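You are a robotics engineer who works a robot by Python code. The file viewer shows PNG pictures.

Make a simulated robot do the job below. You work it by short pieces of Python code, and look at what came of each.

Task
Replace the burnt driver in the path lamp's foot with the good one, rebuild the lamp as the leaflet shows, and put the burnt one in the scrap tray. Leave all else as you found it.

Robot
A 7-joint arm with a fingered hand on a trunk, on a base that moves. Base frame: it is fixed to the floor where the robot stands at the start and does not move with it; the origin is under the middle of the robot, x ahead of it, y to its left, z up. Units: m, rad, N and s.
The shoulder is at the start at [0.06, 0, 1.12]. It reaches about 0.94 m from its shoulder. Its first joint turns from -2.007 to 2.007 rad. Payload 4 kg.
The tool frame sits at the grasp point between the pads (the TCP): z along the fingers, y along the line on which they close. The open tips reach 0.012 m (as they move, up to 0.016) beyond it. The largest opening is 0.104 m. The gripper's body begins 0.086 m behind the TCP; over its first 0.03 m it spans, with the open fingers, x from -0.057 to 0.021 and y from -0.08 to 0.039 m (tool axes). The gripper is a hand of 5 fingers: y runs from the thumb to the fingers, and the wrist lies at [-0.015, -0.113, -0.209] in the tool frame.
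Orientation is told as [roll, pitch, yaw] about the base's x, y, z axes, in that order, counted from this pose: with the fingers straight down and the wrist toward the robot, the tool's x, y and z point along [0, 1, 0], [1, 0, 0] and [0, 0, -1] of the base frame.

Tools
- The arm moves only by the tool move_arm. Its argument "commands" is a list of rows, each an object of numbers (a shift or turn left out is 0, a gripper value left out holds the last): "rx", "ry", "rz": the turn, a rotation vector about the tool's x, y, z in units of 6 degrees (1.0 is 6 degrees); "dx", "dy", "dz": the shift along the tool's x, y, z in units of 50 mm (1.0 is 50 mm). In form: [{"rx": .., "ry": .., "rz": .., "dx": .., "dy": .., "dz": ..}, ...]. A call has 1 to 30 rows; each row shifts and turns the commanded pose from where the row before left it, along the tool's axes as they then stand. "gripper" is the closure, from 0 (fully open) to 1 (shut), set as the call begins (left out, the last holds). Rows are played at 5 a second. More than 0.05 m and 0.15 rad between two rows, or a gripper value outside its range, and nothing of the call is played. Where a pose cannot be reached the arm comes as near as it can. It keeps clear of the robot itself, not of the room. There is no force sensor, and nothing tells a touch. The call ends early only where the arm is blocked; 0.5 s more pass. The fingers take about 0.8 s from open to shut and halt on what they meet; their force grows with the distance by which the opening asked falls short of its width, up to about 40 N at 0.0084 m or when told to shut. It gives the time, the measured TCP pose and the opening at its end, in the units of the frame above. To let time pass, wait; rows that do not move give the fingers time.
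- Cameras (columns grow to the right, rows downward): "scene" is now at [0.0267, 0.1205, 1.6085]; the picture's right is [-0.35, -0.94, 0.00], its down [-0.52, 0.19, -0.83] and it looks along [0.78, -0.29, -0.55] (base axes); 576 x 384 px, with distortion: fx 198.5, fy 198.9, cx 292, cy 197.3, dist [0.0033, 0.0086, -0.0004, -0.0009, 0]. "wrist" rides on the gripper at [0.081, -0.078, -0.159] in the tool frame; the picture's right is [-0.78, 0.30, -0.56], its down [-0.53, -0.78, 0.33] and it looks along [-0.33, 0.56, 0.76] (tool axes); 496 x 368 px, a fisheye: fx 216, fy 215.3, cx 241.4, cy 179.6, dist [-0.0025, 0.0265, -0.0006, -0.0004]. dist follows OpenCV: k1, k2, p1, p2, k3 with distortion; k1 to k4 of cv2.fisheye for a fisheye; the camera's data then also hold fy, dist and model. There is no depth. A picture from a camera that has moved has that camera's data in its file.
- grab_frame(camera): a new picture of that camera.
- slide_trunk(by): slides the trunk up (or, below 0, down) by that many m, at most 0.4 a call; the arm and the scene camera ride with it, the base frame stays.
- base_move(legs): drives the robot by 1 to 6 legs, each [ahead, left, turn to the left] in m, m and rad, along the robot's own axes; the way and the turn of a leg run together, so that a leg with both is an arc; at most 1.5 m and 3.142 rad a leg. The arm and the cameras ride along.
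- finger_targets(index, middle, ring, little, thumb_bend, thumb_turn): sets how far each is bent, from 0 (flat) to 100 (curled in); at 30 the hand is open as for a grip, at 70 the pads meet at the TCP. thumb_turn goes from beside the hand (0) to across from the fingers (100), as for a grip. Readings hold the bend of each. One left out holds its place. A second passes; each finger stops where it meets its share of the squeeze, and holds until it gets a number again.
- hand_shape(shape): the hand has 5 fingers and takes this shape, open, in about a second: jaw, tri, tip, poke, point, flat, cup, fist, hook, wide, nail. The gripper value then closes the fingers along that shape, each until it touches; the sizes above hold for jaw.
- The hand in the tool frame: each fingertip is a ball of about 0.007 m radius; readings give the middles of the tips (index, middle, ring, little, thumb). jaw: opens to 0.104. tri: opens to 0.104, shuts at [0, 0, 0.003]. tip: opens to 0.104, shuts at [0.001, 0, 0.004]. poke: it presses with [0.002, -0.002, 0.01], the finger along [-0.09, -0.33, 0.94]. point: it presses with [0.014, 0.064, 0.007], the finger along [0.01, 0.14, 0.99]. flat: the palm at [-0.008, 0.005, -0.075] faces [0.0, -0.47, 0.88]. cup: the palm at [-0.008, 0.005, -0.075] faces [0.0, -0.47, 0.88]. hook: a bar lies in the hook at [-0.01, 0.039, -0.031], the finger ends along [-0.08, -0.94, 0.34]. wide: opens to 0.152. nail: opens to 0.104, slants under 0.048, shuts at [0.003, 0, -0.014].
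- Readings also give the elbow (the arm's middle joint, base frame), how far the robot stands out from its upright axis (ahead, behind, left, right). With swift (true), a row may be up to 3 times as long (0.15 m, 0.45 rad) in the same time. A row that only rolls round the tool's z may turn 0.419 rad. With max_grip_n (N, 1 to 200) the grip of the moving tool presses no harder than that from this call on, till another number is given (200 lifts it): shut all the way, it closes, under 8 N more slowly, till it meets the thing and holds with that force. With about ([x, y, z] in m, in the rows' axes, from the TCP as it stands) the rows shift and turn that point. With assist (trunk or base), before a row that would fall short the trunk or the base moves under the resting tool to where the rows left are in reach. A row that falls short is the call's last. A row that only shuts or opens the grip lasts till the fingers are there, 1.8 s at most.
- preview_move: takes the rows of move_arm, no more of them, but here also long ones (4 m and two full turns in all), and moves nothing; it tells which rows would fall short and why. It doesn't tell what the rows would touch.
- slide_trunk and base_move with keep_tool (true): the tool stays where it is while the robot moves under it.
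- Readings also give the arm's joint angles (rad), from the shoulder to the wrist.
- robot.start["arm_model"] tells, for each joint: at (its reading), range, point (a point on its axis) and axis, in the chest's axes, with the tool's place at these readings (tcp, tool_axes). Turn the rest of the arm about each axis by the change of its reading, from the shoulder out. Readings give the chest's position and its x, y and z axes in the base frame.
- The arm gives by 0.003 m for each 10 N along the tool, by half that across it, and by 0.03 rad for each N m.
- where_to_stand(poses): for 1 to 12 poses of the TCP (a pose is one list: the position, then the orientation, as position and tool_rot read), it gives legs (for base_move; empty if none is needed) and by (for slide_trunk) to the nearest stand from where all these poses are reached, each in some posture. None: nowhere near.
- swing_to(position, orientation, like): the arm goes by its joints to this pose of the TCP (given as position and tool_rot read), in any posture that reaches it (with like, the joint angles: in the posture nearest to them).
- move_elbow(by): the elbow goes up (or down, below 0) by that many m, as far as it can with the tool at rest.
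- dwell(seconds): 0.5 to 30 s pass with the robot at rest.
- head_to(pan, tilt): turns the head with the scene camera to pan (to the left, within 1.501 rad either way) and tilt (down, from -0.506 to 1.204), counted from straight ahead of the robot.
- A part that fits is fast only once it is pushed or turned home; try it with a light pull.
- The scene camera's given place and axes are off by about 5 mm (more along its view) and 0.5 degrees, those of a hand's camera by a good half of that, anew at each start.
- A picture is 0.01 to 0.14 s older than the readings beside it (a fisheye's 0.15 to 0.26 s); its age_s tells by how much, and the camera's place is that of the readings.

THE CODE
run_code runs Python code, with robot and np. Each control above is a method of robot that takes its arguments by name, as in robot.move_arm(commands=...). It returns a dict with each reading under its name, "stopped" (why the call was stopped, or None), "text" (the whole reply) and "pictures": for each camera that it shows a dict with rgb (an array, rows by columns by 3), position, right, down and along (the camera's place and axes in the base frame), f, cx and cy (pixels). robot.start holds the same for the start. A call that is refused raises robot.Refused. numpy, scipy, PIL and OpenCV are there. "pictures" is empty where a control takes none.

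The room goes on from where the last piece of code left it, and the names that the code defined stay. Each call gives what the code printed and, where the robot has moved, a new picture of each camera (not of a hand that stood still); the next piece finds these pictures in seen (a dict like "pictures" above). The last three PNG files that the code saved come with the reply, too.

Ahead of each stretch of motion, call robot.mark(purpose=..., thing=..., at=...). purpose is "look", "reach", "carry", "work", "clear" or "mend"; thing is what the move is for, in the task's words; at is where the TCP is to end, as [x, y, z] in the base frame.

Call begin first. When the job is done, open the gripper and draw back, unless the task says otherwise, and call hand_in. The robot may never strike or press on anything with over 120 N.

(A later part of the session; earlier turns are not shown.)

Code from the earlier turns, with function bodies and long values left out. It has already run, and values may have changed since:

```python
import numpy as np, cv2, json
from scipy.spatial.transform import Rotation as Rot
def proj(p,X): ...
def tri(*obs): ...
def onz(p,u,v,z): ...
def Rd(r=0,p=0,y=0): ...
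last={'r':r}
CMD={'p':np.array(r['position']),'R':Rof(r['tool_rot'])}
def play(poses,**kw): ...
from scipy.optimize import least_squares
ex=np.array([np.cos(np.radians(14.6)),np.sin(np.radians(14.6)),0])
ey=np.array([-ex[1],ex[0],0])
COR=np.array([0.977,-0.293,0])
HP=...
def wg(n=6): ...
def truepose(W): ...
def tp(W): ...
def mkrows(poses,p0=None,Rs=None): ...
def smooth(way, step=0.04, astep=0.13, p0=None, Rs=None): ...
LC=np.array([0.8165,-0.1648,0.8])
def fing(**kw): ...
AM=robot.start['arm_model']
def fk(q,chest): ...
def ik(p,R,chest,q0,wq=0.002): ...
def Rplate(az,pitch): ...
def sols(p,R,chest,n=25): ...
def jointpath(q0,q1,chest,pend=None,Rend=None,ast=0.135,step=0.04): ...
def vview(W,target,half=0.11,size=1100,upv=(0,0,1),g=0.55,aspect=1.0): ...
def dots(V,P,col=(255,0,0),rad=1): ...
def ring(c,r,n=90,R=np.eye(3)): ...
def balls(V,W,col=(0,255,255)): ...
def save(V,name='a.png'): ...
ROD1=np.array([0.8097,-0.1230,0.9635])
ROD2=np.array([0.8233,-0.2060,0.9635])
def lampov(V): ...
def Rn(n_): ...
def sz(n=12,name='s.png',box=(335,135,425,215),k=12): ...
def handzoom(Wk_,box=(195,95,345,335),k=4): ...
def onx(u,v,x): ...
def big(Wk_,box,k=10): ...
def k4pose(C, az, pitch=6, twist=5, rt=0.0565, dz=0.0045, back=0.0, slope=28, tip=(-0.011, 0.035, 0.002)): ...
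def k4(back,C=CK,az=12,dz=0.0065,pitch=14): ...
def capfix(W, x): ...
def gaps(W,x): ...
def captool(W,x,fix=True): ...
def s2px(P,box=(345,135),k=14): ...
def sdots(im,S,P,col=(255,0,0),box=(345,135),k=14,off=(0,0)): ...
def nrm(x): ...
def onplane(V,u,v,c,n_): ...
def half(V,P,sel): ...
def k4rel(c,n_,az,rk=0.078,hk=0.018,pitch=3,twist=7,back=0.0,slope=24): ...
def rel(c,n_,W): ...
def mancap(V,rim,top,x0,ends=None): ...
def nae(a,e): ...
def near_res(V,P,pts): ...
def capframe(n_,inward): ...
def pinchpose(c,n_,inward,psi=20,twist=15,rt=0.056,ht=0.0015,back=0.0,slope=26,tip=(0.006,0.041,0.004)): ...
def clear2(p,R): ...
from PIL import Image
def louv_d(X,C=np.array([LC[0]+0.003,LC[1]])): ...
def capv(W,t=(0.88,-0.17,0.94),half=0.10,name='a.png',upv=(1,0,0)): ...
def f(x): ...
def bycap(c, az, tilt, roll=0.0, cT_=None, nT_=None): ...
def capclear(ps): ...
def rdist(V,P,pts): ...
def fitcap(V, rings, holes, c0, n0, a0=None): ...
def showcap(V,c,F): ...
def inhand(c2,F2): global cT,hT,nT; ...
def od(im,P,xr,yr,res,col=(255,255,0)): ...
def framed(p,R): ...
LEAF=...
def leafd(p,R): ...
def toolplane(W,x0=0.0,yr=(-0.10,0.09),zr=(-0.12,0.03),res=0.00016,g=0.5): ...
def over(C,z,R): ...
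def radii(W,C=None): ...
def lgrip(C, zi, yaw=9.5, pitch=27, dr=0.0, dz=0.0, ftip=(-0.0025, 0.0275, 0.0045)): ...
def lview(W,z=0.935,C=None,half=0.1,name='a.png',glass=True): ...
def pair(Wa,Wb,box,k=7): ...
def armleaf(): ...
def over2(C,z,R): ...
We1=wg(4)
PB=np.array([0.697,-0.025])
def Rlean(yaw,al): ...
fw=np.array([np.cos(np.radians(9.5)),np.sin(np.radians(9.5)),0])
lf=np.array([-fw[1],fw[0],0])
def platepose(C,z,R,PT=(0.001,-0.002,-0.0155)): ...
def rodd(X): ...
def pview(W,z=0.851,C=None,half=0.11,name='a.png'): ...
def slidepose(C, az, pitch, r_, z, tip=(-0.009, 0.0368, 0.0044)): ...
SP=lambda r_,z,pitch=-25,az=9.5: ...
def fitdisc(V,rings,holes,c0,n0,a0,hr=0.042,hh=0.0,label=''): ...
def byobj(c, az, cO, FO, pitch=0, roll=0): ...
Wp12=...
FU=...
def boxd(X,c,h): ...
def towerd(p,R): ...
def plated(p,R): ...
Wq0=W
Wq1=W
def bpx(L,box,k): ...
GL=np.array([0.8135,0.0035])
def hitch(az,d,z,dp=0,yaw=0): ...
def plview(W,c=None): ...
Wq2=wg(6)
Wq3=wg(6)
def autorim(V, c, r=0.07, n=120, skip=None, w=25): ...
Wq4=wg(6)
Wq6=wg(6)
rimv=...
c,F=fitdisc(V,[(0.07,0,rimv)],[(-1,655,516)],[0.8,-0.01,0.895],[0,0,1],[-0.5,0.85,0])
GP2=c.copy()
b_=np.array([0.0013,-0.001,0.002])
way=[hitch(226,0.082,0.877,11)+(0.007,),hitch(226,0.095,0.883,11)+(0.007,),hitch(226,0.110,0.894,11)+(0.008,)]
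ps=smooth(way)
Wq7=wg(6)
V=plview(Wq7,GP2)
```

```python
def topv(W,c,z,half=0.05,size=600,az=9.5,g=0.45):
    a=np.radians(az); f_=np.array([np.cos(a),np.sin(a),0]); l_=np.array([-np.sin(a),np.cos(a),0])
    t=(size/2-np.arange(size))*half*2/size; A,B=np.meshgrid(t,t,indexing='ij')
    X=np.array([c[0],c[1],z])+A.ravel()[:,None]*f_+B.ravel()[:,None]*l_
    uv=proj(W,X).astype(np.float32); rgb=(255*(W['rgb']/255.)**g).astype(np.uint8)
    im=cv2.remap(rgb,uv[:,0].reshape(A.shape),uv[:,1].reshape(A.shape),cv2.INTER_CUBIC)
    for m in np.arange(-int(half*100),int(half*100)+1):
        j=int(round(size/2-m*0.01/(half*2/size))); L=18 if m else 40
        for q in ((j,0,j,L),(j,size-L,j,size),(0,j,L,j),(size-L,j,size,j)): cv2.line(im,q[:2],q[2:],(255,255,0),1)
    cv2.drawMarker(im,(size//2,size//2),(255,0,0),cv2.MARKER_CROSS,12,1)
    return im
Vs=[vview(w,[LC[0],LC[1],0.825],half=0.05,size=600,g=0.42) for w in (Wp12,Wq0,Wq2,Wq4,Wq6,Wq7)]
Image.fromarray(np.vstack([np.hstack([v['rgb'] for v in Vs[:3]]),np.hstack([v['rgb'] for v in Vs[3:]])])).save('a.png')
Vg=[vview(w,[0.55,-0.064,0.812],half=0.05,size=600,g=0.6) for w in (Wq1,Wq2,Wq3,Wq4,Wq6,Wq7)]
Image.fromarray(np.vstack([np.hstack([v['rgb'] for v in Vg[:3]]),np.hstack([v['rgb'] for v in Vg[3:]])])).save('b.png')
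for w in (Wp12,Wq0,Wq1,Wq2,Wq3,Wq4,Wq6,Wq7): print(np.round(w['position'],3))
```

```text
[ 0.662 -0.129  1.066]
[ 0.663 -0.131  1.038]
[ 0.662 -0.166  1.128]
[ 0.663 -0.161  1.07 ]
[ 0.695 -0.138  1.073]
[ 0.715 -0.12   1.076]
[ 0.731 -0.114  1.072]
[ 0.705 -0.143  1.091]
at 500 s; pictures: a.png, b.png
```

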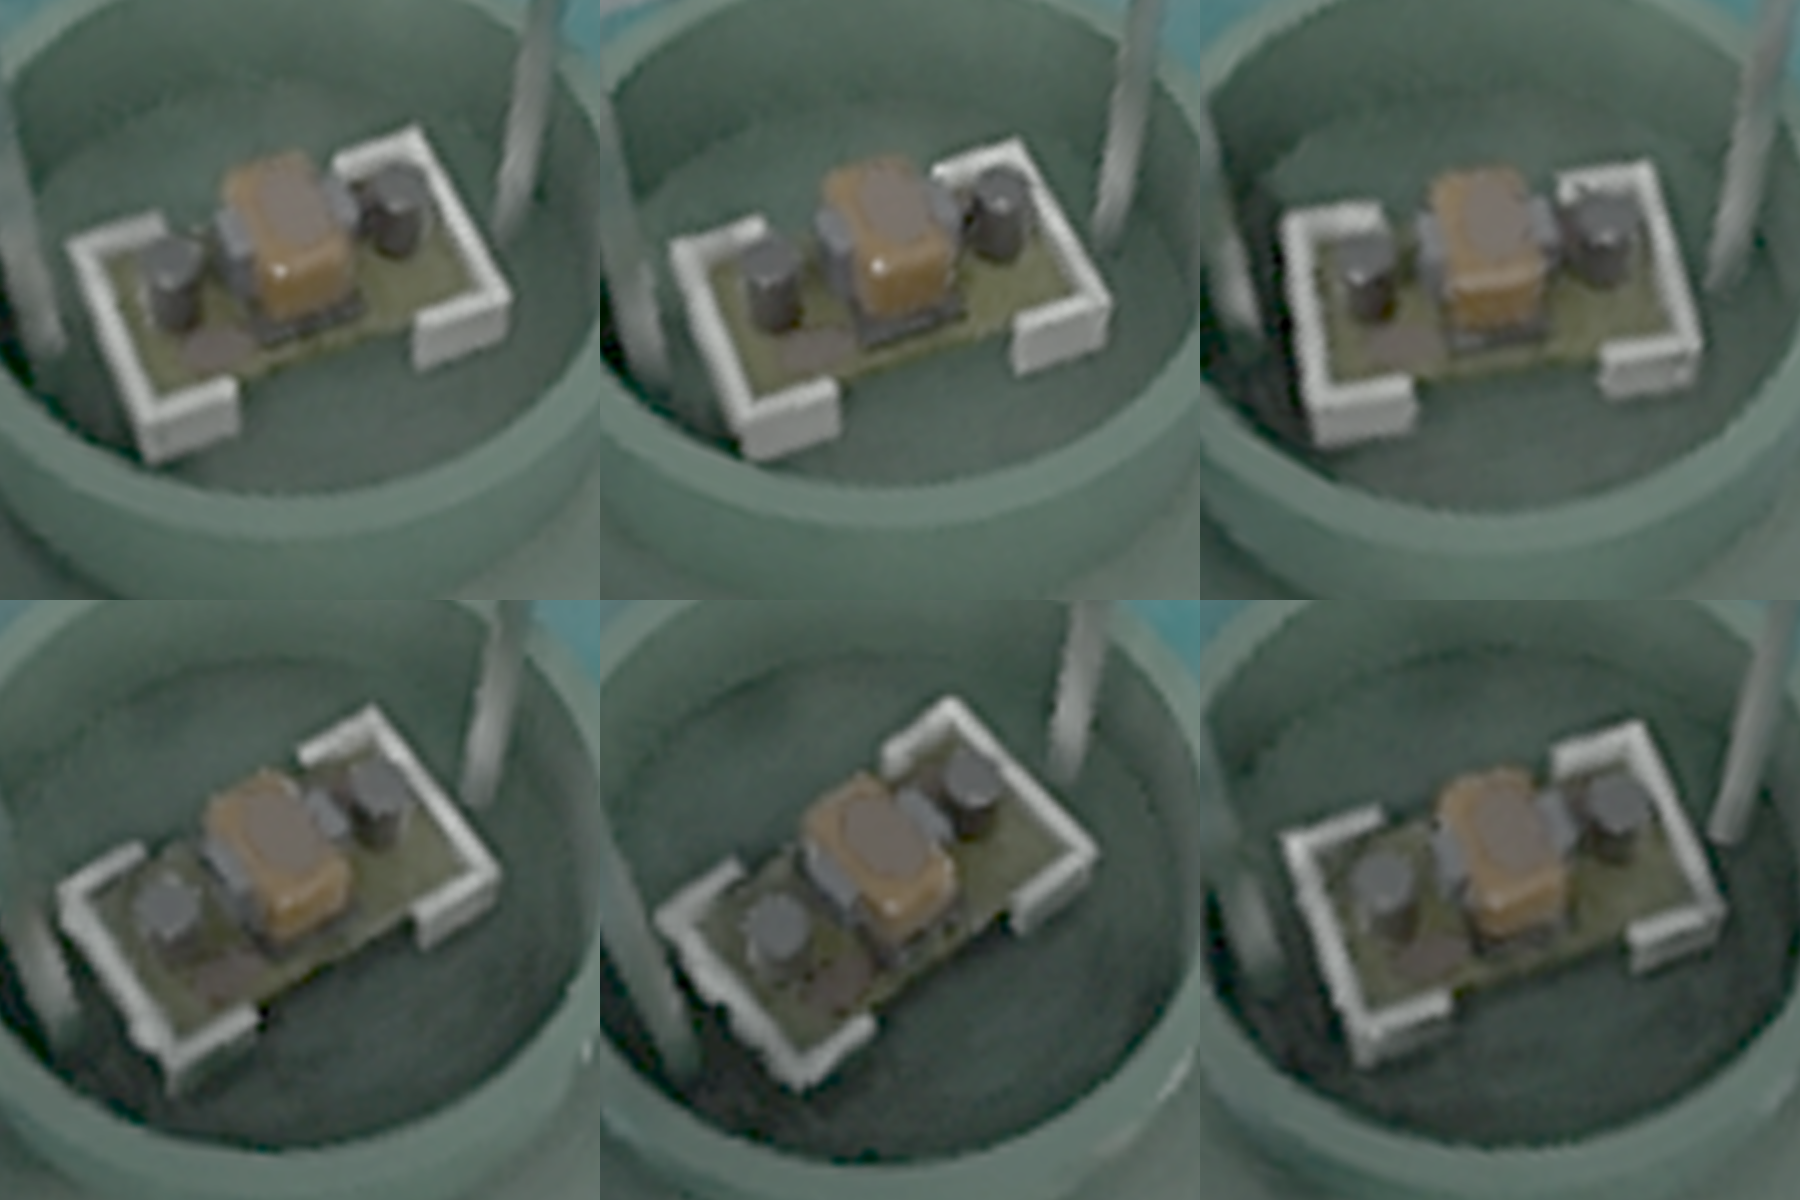

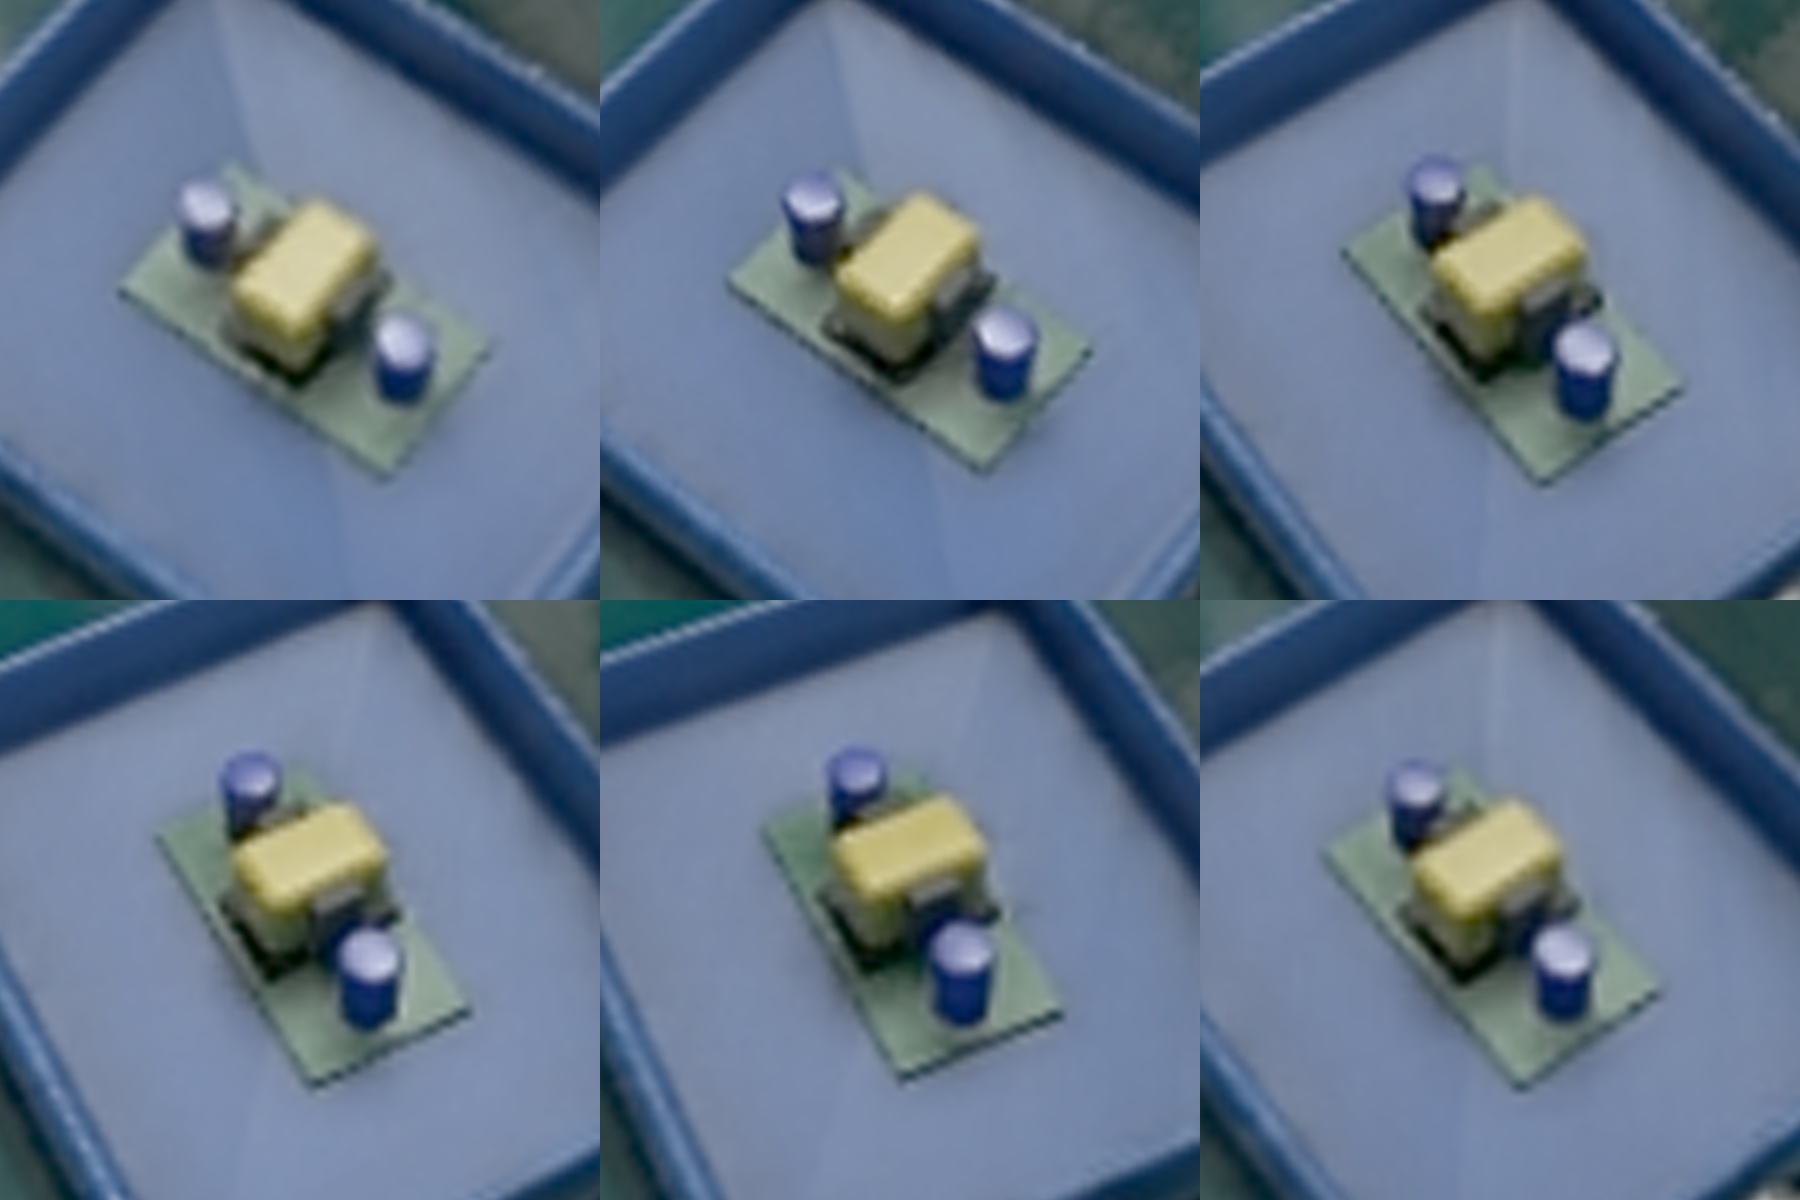

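```python
def tr(Vs_,px): return tri(*[(v,u,w) for v,(u,w) in zip(Vs_,px)])
Gd={'L':[(118,290),(126,282),(140,252),(155,236),(160,226),(124,250)],'B':[(387,476),(385,470),(343,484),(316,486),(302,478),(322,488)],'R':[(493,348),(493,348),(486,384),(472,409),(464,412),(464,390)],
'capfar':[(207,205),(213,198),(236,181),(251,176),(257,172),(216,185)],'capnear':[(403,337),(404,333),(385,349),(370,352),(362,346),(362,349)],'top':[(303,262),(307,253),(310,252),(310,255),(310,245),(288,256)]}
G_={k:tr(Vg,v) for k,v in Gd.items()}
for k,v in G_.items(): print(k,v)
d=G_['B'][0]-G_['L'][0]; print(np.linalg.norm(d),np.degrees(np.arctan2(d[1],d[0]))); d=G_['R'][0]-G_['B'][0]; print(np.linalg.norm(d),np.degrees(np.arctan2(d[1],d[0])),(G_['R'][0]+G_['L'][0])/2)
d=G_['capnear'][0]-G_['capfar'][0]; print(np.linalg.norm(d),np.degrees(np.arctan2(d[1],d[0])))
Bd={'bl':[(68,243),(68,243),(82,213),(55,290),(55,318),(80,240)],'fl':[(146,428),(143,428),(115,408),(176,470),(203,490),(162,440)],'fr':[(512,297),(511,301),(500,348),(500,274),(500,252),(525,312)],'br':[(416,125),(418,138),(448,160),(374,104),(351,95),(440,120)],'top':[(290,212),(286,215),(288,225),(279,243),(280,238),(303,238)],
'capl':[(171,262),(170,262),(165,262),(168,303),(176,320),(184,280)],'capr':[(392,188),(399,186),(408,216),(378,187),(371,174),(416,201)]}
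B_={k:tr(Vs,v) for k,v in Bd.items()}
for k,v in B_.items(): x=v[0]-[LC[0],LC[1],0]; print(k,v, (x@fw).round(4),(x@lf).round(4))
for w in Vs: print(onz(w,*Bd['top'][Vs.index(w)] if False else (0,0),0.83)) if False else None
```

```text
L (array([ 0.5261, -0.0834,  0.808 ]), [0.0009, 0.0007, 0.0006, 0.001, 0.001, 0.0021])
B (array([ 0.5808, -0.0729,  0.8069]), [0.0005, 0.0005, 0.0008, 0.001, 0.0009, 0.0027])
R (array([ 0.5763, -0.0443,  0.8082]), [0.0007, 0.0001, 0.0013, 0.001, 0.0007, 0.0025])
capfar (array([ 0.5306, -0.0669,  0.8232]), [0.0004, 0.0005, 0.0008, 0.0008, 0.0008, 0.0026])
capnear (array([ 0.5701, -0.0603,  0.8242]), [0.0001, 0.0004, 0.0009, 0.0009, 0.0009, 0.0027])
top (array([ 0.5499, -0.0631,  0.8255]), [0.0003, 0.0005, 0.0009, 0.0009, 0.001, 0.0027])
0.05570951444771348 10.86610080616156
0.0289810282771333 98.94176159031157 [ 0.5512  -0.06385  0.8081 ]
0.04006007988010018 9.485842641644085
bl (array([ 0.8325, -0.1287,  0.8297]), [0.0006, 0.0004, 0.0008, 0.0008, 0.0008, 0.0019]) 0.0217 0.033
fl (array([ 0.7964, -0.1355,  0.8265]), [0.0008, 0.0003, 0.0009, 0.001, 0.0009, 0.0027]) -0.015 0.0322
fr (array([ 0.8061, -0.1979,  0.8281]), [0.0011, 0.0004, 0.0015, 0.0014, 0.0007, 0.0024]) -0.0157 -0.0309
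br (array([ 0.8436, -0.192 ,  0.8289]), [0.0013, 0.0003, 0.0016, 0.0012, 0.0008, 0.0026]) 0.0222 -0.0313
top (array([ 0.8198, -0.1637,  0.8437]), [0.0013, 0.0004, 0.0011, 0.0014, 0.0008, 0.0022]) 0.0034 0.0005
capl (array([ 0.8191, -0.1442,  0.837 ]), [0.0013, 0.0005, 0.0023, 0.001, 0.0005, 0.0022]) 0.006 0.0199
capr (array([ 0.8239, -0.1829,  0.8401]), [0.0011, 0.0007, 0.0012, 0.0012, 0.0004, 0.0024]) 0.0043 -0.0191
at 500 s; pictures: none, as the robot has not moved
```

```python
out=[]
for w in (Wq0,Wq6):
    V=vview(w,[LC[0],LC[1],0.83],half=0.075,size=900,g=0.42)
    for r_ in (0.052,0.056): dots(V,ring([LC[0],LC[1],0.8435],r_,120))
    dots(V,ring([LC[0],LC[1],0.811],0.052,60),(0,255,255))
    for Rr in (ROD1,ROD2): dots(V,[[Rr[0],Rr[1],z] for z in np.arange(0.81,0.87,0.005)],(255,255,0),2)
    out.append(V)
save(out)
print(ROD1,ROD2,LC)
```

```text
[ 0.8097 -0.123   0.9635] [ 0.8233 -0.206   0.9635] [ 0.8165 -0.1648  0.8   ]
at 500 s; pictures: a.png
```

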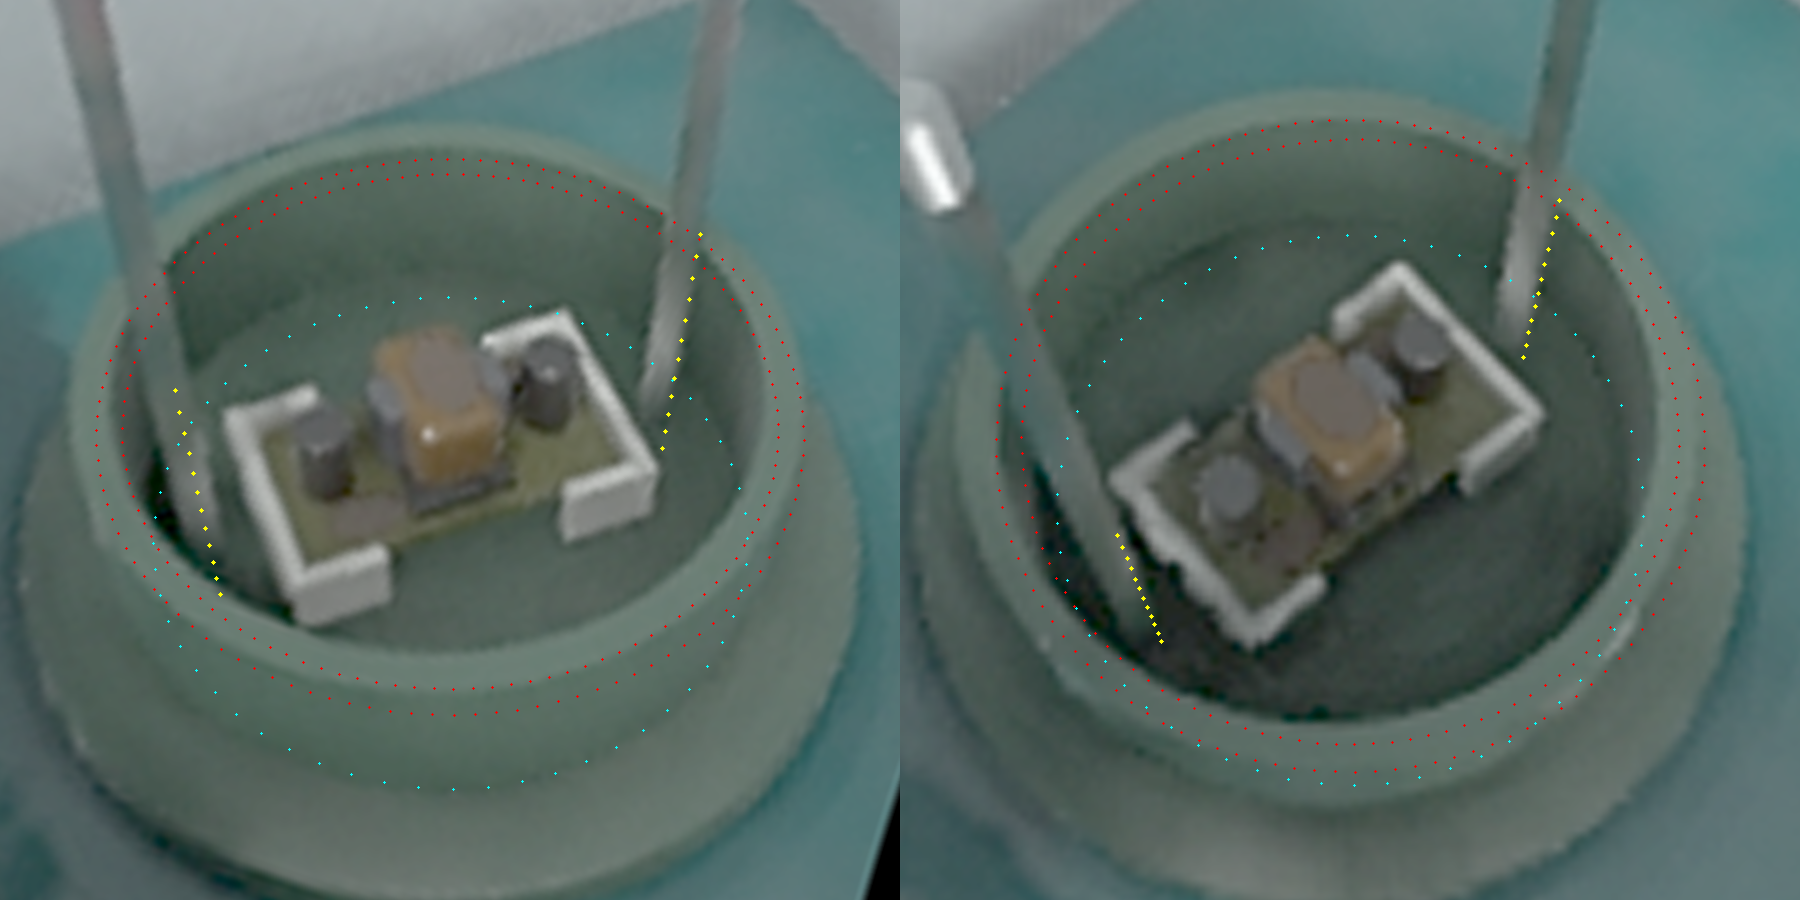

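```python
def shifted(V,d):
    U=dict(V); U['position']=np.array(V['position'])+d; return U
inn=[[(165,270),(250,195),(350,155),(450,145),(560,162),(660,212),(740,300),(765,400),(740,510),(660,595),(560,640),(450,654),(330,638),(220,595),(140,520),(108,420)],
     [(1050,265),(1130,180),(1230,128),(1340,113),(1440,130),(1510,168),(1600,255),(1655,370),(1650,490),(1590,610),(1480,690),(1350,720),(1220,705),(1110,640),(1030,545),(1000,430)]]
for V,P,off_,top,cr_ in zip(out,inn,(0,900),((438,375),(1330-900,398)),([(224,411),(296,586),(657,468),(567,310)],[(1110-900,478),(1250-900,648),(1545-900,412),(1400-900,260)])):
    P=np.array(P,float)-[off_,0]
    so=least_squares(lambda d: np.r_[rdist(shifted(V,d),ring([LC[0],LC[1],0.8435],0.052,360),P)],[0,0,0.],x_scale=0.001); U=shifted(V,so.x); print(so.x.round(4),np.abs(so.fun).mean())
    for z in (0.832,0.835,0.838): x=onz(U,*top,z)-LC; print(' top',z,(x@fw).round(4),(x@lf).round(4))
    for z in (0.818,0.821,0.824):
        X=np.array([onz(U,u,v,z)-LC for u,v in cr_]); print(' cradle',z,(X@fw).round(4),(X@lf).round(4))
```

```text
[-0.0031 -0.0011 -0.0038] 2.5674964892129912
 top 0.832 0.008 -0.003
 top 0.835 0.0057 -0.0021
 top 0.838 0.0034 -0.0012
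 cradle 0.818 [ 0.0254 -0.0139 -0.0145  0.0245] [ 0.0309  0.0307 -0.0344 -0.0352]
 cradle 0.821 [ 0.023  -0.0158 -0.0164  0.0221] [ 0.0312  0.0311 -0.033  -0.0339]
 cradle 0.824 [ 0.0205 -0.0177 -0.0182  0.0197] [ 0.0316  0.0314 -0.0318 -0.0326]
[-0.0041 -0.0012 -0.0024] 2.313655551597317
 top 0.832 0.0037 -0.0028
 top 0.835 0.0026 -0.002
 top 0.838 0.0015 -0.0012
 cradle 0.818 [ 0.0215 -0.0175 -0.0177  0.0215] [ 0.0319  0.0323 -0.0337 -0.0342]
 cradle 0.821 [ 0.0203 -0.0183 -0.0184  0.0203] [ 0.0322  0.0327 -0.0326 -0.033 ]
 cradle 0.824 [ 0.019  -0.019  -0.0193  0.0191] [ 0.0326  0.0331 -0.0315 -0.0319]
at 500 s; pictures: none, as the robot has not moved
```

```python
def tplane(W,x0=0.0,yr=(-0.08,0.07),zr=(-0.11,0.02),k=4500,g=0.5):
    p,R=truepose(W); ys=np.arange(yr[0],yr[1],1/k); zs=np.arange(zr[0],zr[1],1/k); Z,Y=np.meshgrid(zs,ys,indexing='ij')
    X=p+np.stack([np.full(Y.size,x0),Y.ravel(),Z.ravel()],1)@R.T
    uv=proj(W,X).astype(np.float32); rgb=(255*(W['rgb']/255.)**g).astype(np.uint8)
    im=cv2.remap(rgb,uv[:,0].reshape(Y.shape),uv[:,1].reshape(Y.shape),cv2.INTER_CUBIC); ov=im.copy()
    for y in np.arange(np.ceil(yr[0]*100),yr[1]*100):
        j=int((y/100-yr[0])*k); cv2.line(ov,(j,0),(j,im.shape[0]),(255,255,0),1); cv2.putText(im,'%d'%(y*10),(j+1,12),0,0.4,(255,255,0),1); cv2.putText(ov,'%d'%(y*10),(j+1,12),0,0.4,(255,255,0),1)
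    for z in np.arange(np.ceil(zr[0]*100),zr[1]*100):
        i=int((z/100-zr[0])*k); cv2.line(ov,(0,i),(im.shape[1],i),(255,255,0),1); cv2.putText(im,'%d'%(z*10),(1,i-1),0,0.4,(255,255,0),1); cv2.putText(ov,'%d'%(z*10),(1,i-1),0,0.4,(255,255,0),1)
    return cv2.addWeighted(im,0.8,ov,0.2,0)
Image.fromarray(np.vstack([np.hstack([tplane(Wq7),tplane(Wq2)]),np.hstack([tplane(Wp12),tplane(We1)])])).save('a.png')
```

```text
at 500 s; pictures: a.png
```

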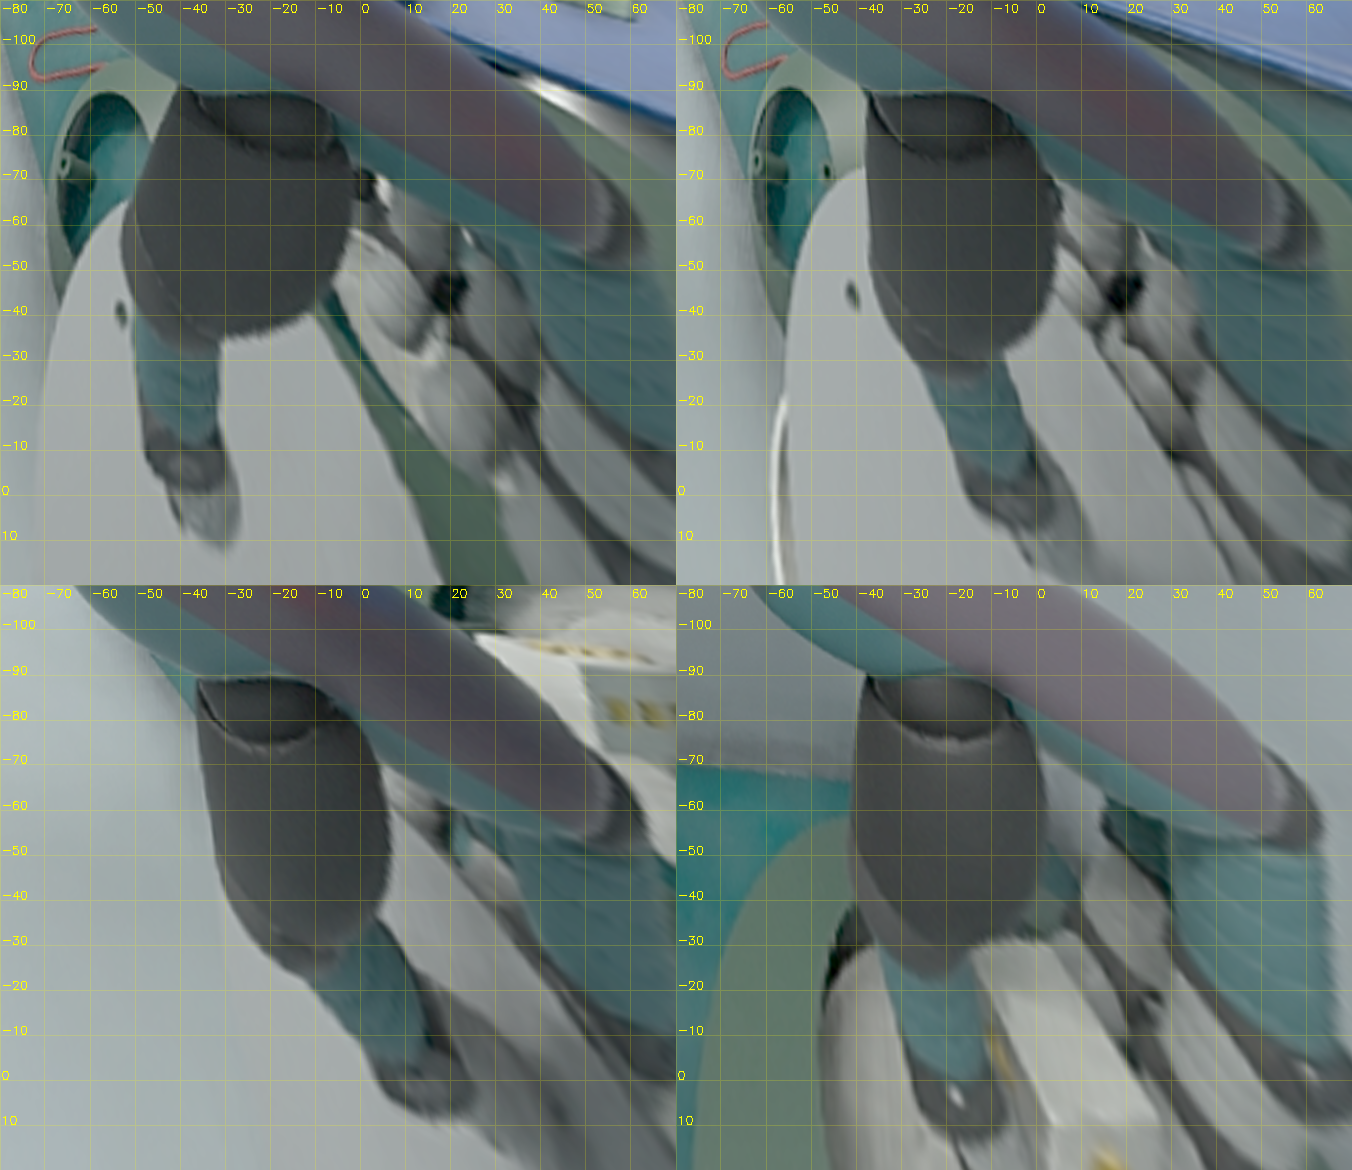

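```python
GT=np.array([-0.001,0.024,0.001])
def dpose(C,yaw,tilt=14,g=GT):
    R=Rot.from_euler('z',yaw,degrees=True).as_matrix()@Rplate(0,-90+tilt)@np.diag([1,1,1.])
    return R
print(Rplate(0,-76).round(3)); print(Rd(0,-14,0).round(3)); print(Rd(0,14,0).round(3)); print(AM)
```

```text
[[ 0.    -0.97   0.242]
 [-1.    -0.     0.   ]
 [ 0.    -0.242 -0.97 ]]
[[ 0.     0.97   0.242]
 [ 1.     0.     0.   ]
 [ 0.     0.242 -0.97 ]]
[[ 0.     0.97  -0.242]
 [ 1.     0.     0.   ]
 [ 0.    -0.242 -0.97 ]]
{'at': [0.87773, 0.06912, -0.196, 2.15234, 0.86778, 0.7847, -1.66365], 'range': [[-1.95477, 1.95477], [-0.31416, 2.70526], [-2.56563, 2.56563], [0.03491, 2.6529], [-2.86234, 2.86234], [-2.00713, 2.00713], [-3.00197, 3.00197]], 'point': [[0.0596, 0.0, -0.0999], [0.0595, 0.0, 0.0001], [0.0641, -0.0056, 0.1049], [0.0748, -0.0186, 0.3493], [0.1166, -0.0974, 0.2816], [0.2054, -0.2649, 0.1378], [0.2476, -0.2649, 0.0819]], 'axis': [[0.0004, 0.0, -1.0], [0.7693, 0.6389, 0.0003], [0.0436, -0.0531, 0.9976], [0.8787, 0.4773, -0.0131], [0.3733, -0.7038, -0.6044], [0.7952, -0.0928, 0.5992], [0.6018, -0.0003, -0.7986]], 'slides': [False, False, False, False, False, False, False], 'tcp': [0.3189, -0.25, -0.0715], 'tool_axes': [[0.0002, 1.0, -0.0003], [1.0, -0.0002, 0.0], [0.0, -0.0003, -1.0]]}
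at 500 s; pictures: none, as the robot has not moved
```

```python
def dpose(C,yaw,tilt=14,g=None):
    R=Rd(0,-tilt,yaw); return np.array(C,float)-R@(GT if g is None else g),R
chest=np.array(last['r']['chest position']); qn=np.array(last['r']['joint angles'])
def armwall(q,chest):
    pts=fk(q,chest)[2]; seg=np.vstack([np.linspace(pts[1],pts[3],12),np.linspace(pts[3],pts[5],12)])
    return ((seg-COR)@ey).min().round(3),np.linalg.norm(seg[:,None]-LEAF[None],axis=2).min().round(3)
for nm,(C,yaw) in {'burnt':([LC[0],LC[1],0.835],9.5),'good100':([0.550,-0.064,0.817],100),'good-80':([0.550,-0.064,0.817],-80),'park':([0.745,-0.28,0.814],9.5)}.items():
    p,R=dpose(C,yaw); print(nm,p.round(4),'walls',clear2(p,R),'frame',framed(p,R),'leaf',leafd(p,R))
    for dz in (0,-0.1,0.1):
        ch=chest+[0,0,dz]
        for q in sols(p,R,ch,20): print('   ',dz,q.round(2),'elbow',fk(q,ch)[2][3].round(2),armwall(q,ch))
```

```text
1.28] (np.float64(0.144), np.float64(0.285))
    0 [ 0.11  1.11 -0.39  1.54 -2.07 -1.44  0.32] elbow [ 0.46 -0.09  1.27] (np.float64(0.144), np.float64(0.213))
    0 [-0.32  1.5  -1.11  1.54 -1.48 -1.99  0.2 ] elbow [0.48 0.05 1.14] (np.float64(0.144), np.float64(0.061))
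    -0.1 [ 1.12  1.28  1.17  1.61  2.84 -1.18  1.38] elbow [ 0.29 -0.36  1.12] (np.float64(0.106), np.float64(0.301))
    -0.1 [ 1.07  1.18  1.05  1.61 -0.15  1.15 -1.88] elbow [ 0.3  -0.34  1.15] (np.float64(0.121), np.float64(0.3))
    -0.1 [ 0.92  2.28  2.36  1.61  1.71 -1.99  2.02] elbow [ 0.31 -0.27  0.79] (np.float64(0.144), np.float64(0.247))
    -0.1 [ 0.52  0.84  0.19  1.61 -2.52 -1.29  0.67] elbow [ 0.37 -0.19  1.25] (np.float64(0.144), np.float64(0.266))
    -0.1 [ 0.44  0.83  0.07  1.61  0.7   1.33 -2.52] elbow [ 0.38 -0.17  1.25] (np.float64(0.144), np.float64(0.257))
    -0.1 [ 0.06  0.89 -0.47  1.61 -2.13 -1.55  0.43] elbow [ 0.42 -0.08  1.24] (np.float64(0.144), np.float64(0.196))
    -0.1 [-0.07  0.96 -0.66  1.61  1.12  1.66 -2.77] elbow [ 0.43 -0.04  1.22] (np.float64(0.144), np.float64(0.165))
    -0.1 [-0.32  1.22 -1.11  1.61 -1.71 -1.99  0.27] elbow [0.46 0.04 1.14] (np.float64(0.144), np.float64(0.07))
    0.1 [ 1.14  1.92  1.29  1.4  -0.94  1.23 -1.72] elbow [ 0.28 -0.36  1.1 ] (np.float64(0.111), np.float64(0.301))
    0.1 [ 0.95  1.58  0.84  1.4   2.84 -1.    1.07] elbow [ 0.35 -0.34  1.22] (np.float64(0.108), np.float64(0.301))
    0.1 [ 1.17  2.09  1.48  1.4   1.98 -1.38  1.51] elbow [ 0.27 -0.34  1.05] (np.float64(0.133), np.float64(0.299))
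    0.1 [ 0.78  1.44  0.57  1.4   0.1   0.98 -2.33] elbow [ 0.39 -0.31  1.27] (np.float64(0.135), np.float64(0.299))
    0.1 [ 1.13  2.4   1.89  1.39 -1.55  1.69 -1.56] elbow [ 0.25 -0.27  0.96] (np.float64(0.144), np.float64(0.283))
    0.1 [ 0.44  1.32  0.08  1.4   0.72  1.12 -2.71] elbow [ 0.45 -0.21  1.31] (np.float64(0.144), np.float64(0.276))
    0.1 [ 0.35  1.32 -0.05  1.4  -2.29 -1.18  0.37] elbow [ 0.47 -0.18  1.31] (np.float64(0.144), np.float64(0.264))
    0.1 [-0.06  1.47 -0.65  1.4  -1.73 -1.57  0.18] elbow [ 0.5  -0.04  1.26] (np.float64(0.144), np.float64(0.174))
good-80 [ 0.5469 -0.0407  0.8122] walls (np.float64(0.228), np.float64(0.282)) frame 0.3 leaf 0.002
    0 [ 0.24  1.26  0.86  1.86  1.5  -1.69 -0.22] elbow [ 0.47 -0.14  1.23] (np.float64(0.276), np.float64(0.011))
    0 [-0.15  1.01  0.36  1.86  1.83 -1.25 -0.26] elbow [ 0.44 -0.02  1.31] (np.float64(0.404), np.float64(0.006))
    0 [-0.91  1.07 -0.54  1.86 -0.54  0.72  2.42] elbow [0.34 0.18 1.29] (np.float64(0.434), np.float64(0.005))
    0 [-0.93  1.08 -0.56  1.86  2.64 -0.72 -0.75] elbow [0.33 0.19 1.28] (np.float64(0.434), np.float64(0.007))
    0 [-1.12  1.23 -0.82  1.86 -0.05  0.65  2.04] elbow [0.29 0.24 1.24] (np.float64(0.434), np.float64(0.003))
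    0 [-1.29  1.46 -1.08  1.86  0.51  0.72  1.59] elbow [0.24 0.27 1.16] (np.float64(0.434), np.float64(0.008))
    0 [-1.43  1.82 -1.36  1.86  1.05  0.99  1.23] elbow [0.2  0.28 1.03] (np.float64(0.434), np.float64(0.009))
    0 [-1.31  1.5  -1.11  1.86 -2.55 -0.74 -1.61] elbow [0.24 0.28 1.14] (np.float64(0.434), np.float64(0.01))
    -0.1 [ 0.43  1.24  1.23  1.93  1.49 -1.99 -0.35] elbow [ 0.45 -0.2   1.13] (np.float64(0.225), np.float64(0.009))
    -0.1 [ 0.08  0.82  0.67  1.93  1.85 -1.47 -0.4 ] elbow [ 0.4  -0.08  1.26] (np.float64(0.35), np.float64(0.008))
    -0.1 [ 0.03  0.79  0.6   1.93 -1.26  1.43  2.73] elbow [ 0.4  -0.07  1.27] (np.float64(0.364), np.float64(0.01))
    -0.1 [-0.7   0.71 -0.29  1.93 -0.81  1.    2.46] elbow [0.32 0.09 1.29] (np.float64(0.434), np.float64(0.011))
    -0.1 [-1.34  1.22 -1.21  1.93 -2.84 -0.8  -1.58] elbow [0.22 0.26 1.14] (np.float64(0.434), np.float64(0.008))
    -0.1 [-1.35  1.25 -1.23  1.93  0.36  0.81  1.52] elbow [0.22 0.26 1.13] (np.float64(0.434), np.float64(0.007))
    -0.1 [-1.43  1.76 -1.6   1.93  1.    1.14  1.04] elbow [0.2  0.28 0.95] (np.float64(0.434), np.float64(0.01))
    0.1 [ 0.39  1.76  1.03  1.71 -2.11  1.93  2.86] elbow [ 0.47 -0.19  1.15] (np.float64(0.228), np.float64(0.007))
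    0.1 [ 0.36  1.72  0.99  1.71  1.08 -1.89 -0.26] elbow [ 0.47 -0.18  1.17] (np.float64(0.234), np.float64(0.006))
    0.1 [-0.2   1.28  0.29  1.71  1.74 -1.19 -0.14] elbow [0.48 0.01 1.32] (np.float64(0.417), np.float64(0.011))
    0.1 [-0.93  1.38 -0.55  1.71 -0.37  0.62  2.43] elbow [0.35 0.22 1.29] (np.float64(0.434), np.float64(0.009))
    0.1 [-1.16  1.56 -0.83  1.71 -2.84 -0.61 -1.22] elbow [0.29 0.26 1.22] (np.float64(0.434), np.float64(0.004))
    0.1 [-1.17  1.58 -0.85  1.71  0.35  0.61  1.88] elbow [0.28 0.26 1.22] (np.float64(0.434), np.float64(0.005))
    0.1 [-1.33  1.8  -1.07  1.71  0.85  0.77  1.54] elbow [0.23 0.27 1.14] (np.float64(0.434), np.float64(0.009))
park [ 0.7216 -0.2829  0.8092] walls (np.float64(0.174), np.float64(0.01)) frame 0.185 leaf 0.251
    0 [ 1.12  1.33  0.85  1.5   2.84 -0.01  2.24] elbow [ 0.3  -0.37  1.2 ] (np.float64(0.074), np.float64(0.359))
    0 [ 1.11  1.32  0.83  1.5   0.73  0.01 -1.92] elbow [ 0.3  -0.36  1.21] (np.float64(0.074), np.float64(0.359))
    0 [ 0.95  1.19  0.57  1.5  -1.51 -0.21  0.53] elbow [ 0.34 -0.33  1.25] (np.float64(0.073), np.float64(0.357))
    0 [ 0.62  1.09  0.08  1.5   1.84  0.52 -2.46] elbow [ 0.4  -0.24  1.28] (np.float64(0.074), np.float64(0.333))
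    0 [ 0.25  1.15 -0.45  1.5  -1.09 -0.84  0.87] elbow [ 0.46 -0.14  1.26] (np.float64(0.074), np.float64(0.258))
    0 [ 0.19  1.18 -0.54  1.5   2.1   0.89 -2.23] elbow [ 0.47 -0.12  1.25] (np.float64(0.074), np.float64(0.241))
    0 [-0.16  1.6  -1.21  1.5   2.51  1.3  -1.83] elbow [ 0.49 -0.01  1.11] (np.float64(0.074), np.float64(0.064))
    0 [-0.21  1.82 -1.45  1.5  -0.43 -1.42  1.52] elbow [0.48 0.01 1.03] (np.float64(0.074), np.float64(0.029))
    -0.1 [ 1.22  1.19  1.04  1.57 -1.01  0.19 -0.14] elbow [ 0.26 -0.37  1.15] (np.float64(0.073), np.float64(0.312))
    -0.1 [ 1.15  1.1   0.89  1.57  2.83 -0.12  2.41] elbow [ 0.28 -0.34  1.18] (np.float64(0.074), np.float64(0.312))
    -0.1 [ 1.08  1.03  0.78  1.57  0.47  0.13 -1.43] elbow [ 0.29 -0.33  1.2 ] (np.float64(0.073), np.float64(0.312))
    -0.1 [ 0.88  0.91  0.45  1.57  1.3   0.3  -2.07] elbow [ 0.32 -0.27  1.23] (np.float64(0.074), np.float64(0.312))
    -0.1 [ 0.97  2.34  2.55  1.57 -2.33  1.36 -0.3 ] elbow [ 0.29 -0.27  0.78] (np.float64(0.073), np.float64(0.249))
    -0.1 [ 0.63  0.86  0.1   1.57 -1.58 -0.49  1.  ] elbow [ 0.36 -0.22  1.25] (np.float64(0.074), np.float64(0.307))
    -0.1 [ 0.23  0.92 -0.47  1.57  1.83  0.8  -2.07] elbow [ 0.42 -0.13  1.23] (np.float64(0.074), np.float64(0.244))
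    -0.1 [-0.04  1.11 -0.92  1.57  2.06  1.08 -1.94] elbow [ 0.46 -0.05  1.17] (np.float64(0.074), np.float64(0.144))
    -0.1 [-0.21  1.5  -1.4   1.57 -0.74 -1.42  1.47] elbow [0.49 0.01 1.05] (np.float64(0.074), np.float64(0.029))
    0.1 [ 1.13  1.62  0.89  1.35  0.56 -0.02 -2.  ] elbow [ 0.3  -0.38  1.2 ] (np.float64(0.074), np.float64(0.368))
    0.1 [1.12 1.6  0.87 1.35 2.84 0.02 2.03] elbow [ 0.3  -0.38  1.21] (np.float64(0.074), np.float64(0.368))
    0.1 [ 1.1   1.58  0.83  1.35 -1.03 -0.04 -0.34] elbow [ 0.31 -0.37  1.21] (np.float64(0.073), np.float64(0.368))
    0.1 [ 0.72  1.36  0.23  1.35 -1.22 -0.47  0.42] elbow [ 0.4  -0.29  1.29] (np.float64(0.073), np.float64(0.354))
    0.1 [ 0.41  1.36 -0.22  1.35  2.11  0.74 -2.49] elbow [ 0.46 -0.2   1.29] (np.float64(0.074), np.float64(0.306))
    0.1 [ 0.41  1.36 -0.22  1.35 -1.03 -0.74  0.65] elbow [ 0.46 -0.2   1.29] (np.float64(0.074), np.float64(0.306))
    0.1 [ 0.04  1.57 -0.82  1.35  2.44  1.07 -2.14] elbow [ 0.5  -0.07  1.22] (np.float64(0.074), np.float64(0.183))
    0.1 [ 0.02  1.59 -0.85  1.35 -0.68 -1.09  1.02] elbow [ 0.5  -0.07  1.21] (np.float64(0.074), np.float64(0.175))
    0.1 [-0.17  2.34 -1.83  1.35  0.09 -1.32  1.81] elbow [ 0.4  -0.02  0.98] (np.float64(0.074), np.float64(0.076))
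    0.1 [-0.17  1.94 -1.32  1.35  2.83  1.28 -1.74] elbow [ 0.47 -0.01  1.09] (np.float64(0.074), np.float64(0.069))
at 500 s; pictures: none, as the robot has not moved
```

```python
pD,RD=dpose([LC[0],LC[1],0.835],9.5)
for q in sols(pD,RD,chest,30): print(q.round(2),fk(q,chest)[2][3].round(2),armwall(q,chest))
pPre=pD-0.075*fw+[0,0,0.055]
qT,e=ik(pPre,RD,chest,np.array([0.3,0.9,0,1.5,-0.5,-0.4,0.3])); print(qT.round(2),e,fk(qT,chest)[2][3].round(2))
print(qn)
```

```text
[ 0.92  1.41  1.03  1.45  1.01 -0.28 -2.19] [ 0.36 -0.33  1.17] (np.float64(0.116), np.float64(0.284))
[ 0.79  1.25  0.78  1.45  0.52 -0.13 -1.46] [ 0.38 -0.3   1.23] (np.float64(0.146), np.float64(0.28))
[ 0.75  1.22  0.7   1.45  0.12 -0.11 -0.99] [ 0.39 -0.28  1.24] (np.float64(0.158), np.float64(0.278))
[ 0.7   1.18  0.62  1.45 -0.27 -0.11 -0.53] [ 0.39 -0.27  1.25] (np.float64(0.167), np.float64(0.275))
[0.66 1.16 0.56 1.45 2.58 0.13 2.95] [ 0.4  -0.26  1.26] (np.float64(0.167), np.float64(0.272))
[ 0.61  1.13  0.47  1.45 -0.8  -0.17  0.11] [ 0.41 -0.24  1.27] (np.float64(0.167), np.float64(0.269))
[ 0.33  1.06  0.05  1.45 -1.06 -0.38  0.69] [ 0.44 -0.16  1.29] (np.float64(0.167), np.float64(0.239))
[-0.02  1.13 -0.48  1.45 -0.99 -0.66  1.02] [ 0.46 -0.05  1.27] (np.float64(0.167), np.float64(0.18))
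[-0.24  1.3  -0.86  1.45  2.29  0.87 -1.89] [0.47 0.02 1.21] (np.float64(0.167), np.float64(0.116))
[-0.32  1.41 -1.02  1.45 -0.77 -0.97  1.36] [0.47 0.05 1.18] (np.float64(0.167), np.float64(0.08))
[-0.43  1.65 -1.33  1.45  2.55  1.13 -1.54] [0.47 0.08 1.09] (np.float64(0.167), np.float64(0.022))
[ 0.49  0.84  0.16  1.75 -1.03 -0.4   0.54] 1.2216904820000805e-05 [ 0.38 -0.18  1.35]
[-0.093  0.754 -0.124  1.564  0.122  0.546  2.616]
at 500 s; pictures: none, as the robot has not moved
```

```python
HPa=np.array([list(a)+[b] for a,b in HP])
HAND=np.vstack([FU,HPa[6:],[[0,-0.032,0.003,0.008],[0.003,-0.035,-0.03,0.012],[0,-0.03,-0.06,0.018],[0.01,0.02,-0.09,0.014],[-0.045,0.02,-0.09,0.014],[0.01,-0.02,-0.11,0.014],[-0.045,-0.02,-0.11,0.014]]])
OBST={'plate':lambda X:np.hypot(np.maximum(np.linalg.norm(X[:,:2]-GP2[:2],axis=1)-0.07,0),np.maximum(X[:,2]-0.897,0)),
 'tower':lambda X:boxd(X,[PB[0],PB[1],0.83],[0.012,0.012,0.037]),
 'rods':lambda X:np.min([np.hypot(np.linalg.norm(X[:,:2]-Rr[:2],axis=1),np.maximum(X[:,2]-0.965,0))-0.0025 for Rr in (ROD1,ROD2)],0),
 'foot':lambda X:np.hypot(np.maximum(np.linalg.norm(X[:,:2]-LC[:2],axis=1)-0.056,0),np.maximum(X[:,2]-0.8435,0)),
 'back':lambda X:(COR-X)@ex,'right':lambda X:(X-COR)@ey,'leaf':lambda X:np.linalg.norm(X[:,None]-LEAF[None],axis=2).min(1)}
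def chk(ps,H=None,show=True):
    H=HAND if H is None else H; res={}
    for k,f in OBST.items():
        d=[(f(p+H[:,:3]@R.T)-H[:,3]).min() for p,R in ps]; res[k]=(round(float(min(d)),3),int(np.argmin(d)))
    if show: print(len(ps),res)
    return res
pPre=pD-0.07*fw+[0,0,0.06]
qT,e=ik(pPre,RD,chest,np.array([0.15,0.85,-0.3,1.72,-0.85,-0.6,0.9])); print(qT.round(2),e,fk(qT,chest)[2][3].round(2))
jp=jointpath(qn,qT,chest,pPre,RD); n=len(jp)
ps=[(p+np.array([-0.02,0,0.045])*np.sin(np.pi*((i+1)/n)**0.7),R) for i,(p,R) in enumerate(jp)]
chk(ps); print(np.array([p for p,R in ps]).round(3)); print(robot.preview_move(commands=mkrows(ps))['text'])
```

```text
[ 0.12  0.85 -0.32  1.73 -1.07 -0.62  0.85] 1.8084549119924841e-06 [ 0.41 -0.09  1.35]
22 {'plate': (0.026, 0), 'tower': (0.035, 0), 'rods': (0.03, 14), 'foot': (0.045, 21), 'back': (0.139, 0), 'right': (0.091, 15), 'leaf': (0.128, 0)}
[[ 0.746 -0.071  0.938]
 [ 0.747 -0.083  0.948]
 [ 0.749 -0.096  0.955]
 [ 0.751 -0.106  0.961]
 [ 0.753 -0.116  0.965]
 [ 0.754 -0.124  0.968]
 [ 0.755 -0.131  0.969]
 [ 0.756 -0.138  0.97 ]
 [ 0.757 -0.144  0.969]
 [ 0.757 -0.15   0.967]
 [ 0.757 -0.155  0.964]
 [ 0.756 -0.159  0.96 ]
 [ 0.755 -0.163  0.956]
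 [ 0.754 -0.166  0.95 ]
 [ 0.752 -0.169  0.944]
 [ 0.75  -0.172  0.937]
 [ 0.747 -0.174  0.93 ]
 [ 0.744 -0.176  0.923]
 [ 0.74  -0.177  0.915]
 [ 0.735 -0.178  0.907]
 [ 0.73  -0.179  0.898]
 [ 0.724 -0.179  0.89 ]]
every row is in reach
fingertips at the last pose, as now bent (base frame): [[0.759, -0.169, 0.896], [0.762, -0.185, 0.896], [0.766, -0.202, 0.9], [0.769, -0.217, 0.913], [0.694, -0.19, 0.88]]
at 500 s; pictures: scene, wrist
```

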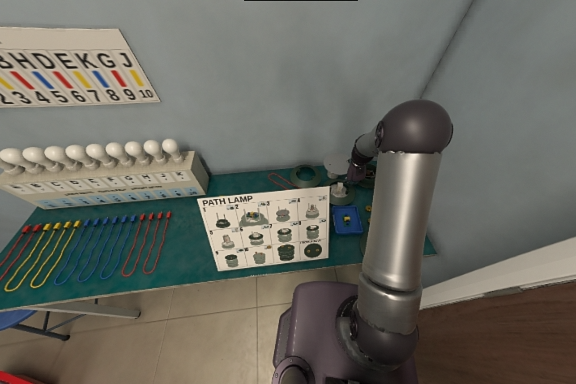

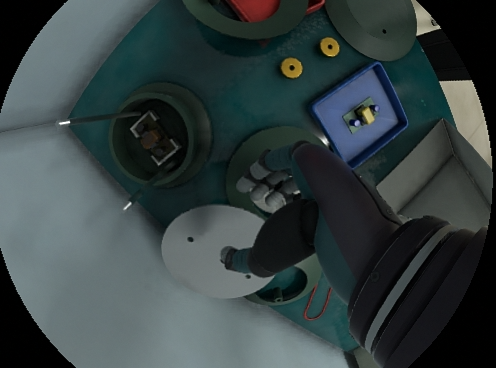

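```python
robot.mark(purpose='reach',thing='burnt driver',at=list(pD))
play(ps)
fing(index=38,middle=38,ring=100,little=100,thumb_bend=78,thumb_turn=100)
wg(2); Wd0=wg(6); pt,Rt_=tp(Wd0); print(armleaf())
V=vview(Wd0,[LC[0]-0.03,LC[1],0.86],half=0.1,size=1000,g=0.45)
for r_ in (0.052,0.056): dots(V,ring([LC[0],LC[1],0.8435],r_,120))
for Rr in (ROD1,ROD2): dots(V,[[Rr[0],Rr[1],z] for z in np.arange(0.815,0.966,0.01)],(255,255,0),2)
balls(V,Wd0); save(V)
```

```text
t 504.8 pos [0.7244, -0.1807, 0.8908] rpy [  0.  -14.3   9.3] open 0.0542 stopped None
   q [0.058, 0.866, -0.412, 1.738, -1.052, -0.674, 0.887] elbow [0.4109, -0.0743, 1.3458] bend [48.0, 47.0, 47.0, 44.0, 52.0, 100.0]
   err mm [ 0.3 -1.4  0.6] deg [ 0.04 -0.26 -0.22]
bend [38.0, 38.0, 71.0, 62.0, 77.0, 100.0] open 0.0274 
  tips [[0.0059, 0.0481, 0.0039], [-0.0105, 0.0483, 0.004], [-0.028, 0.0098, -0.006], [-0.0437, 0.0158, -0.0091], [0.0031, 0.0069, -0.0041]] 
  span [0.0421 0.0443 0.0313 0.0479]
true [ 0.7228 -0.1817  0.8903] [  0.06 -14.22   9.22] minus cmd [-1.3 -2.5  0.2]
0.232
at 506 s; pictures: scene, wrist, a.png
```

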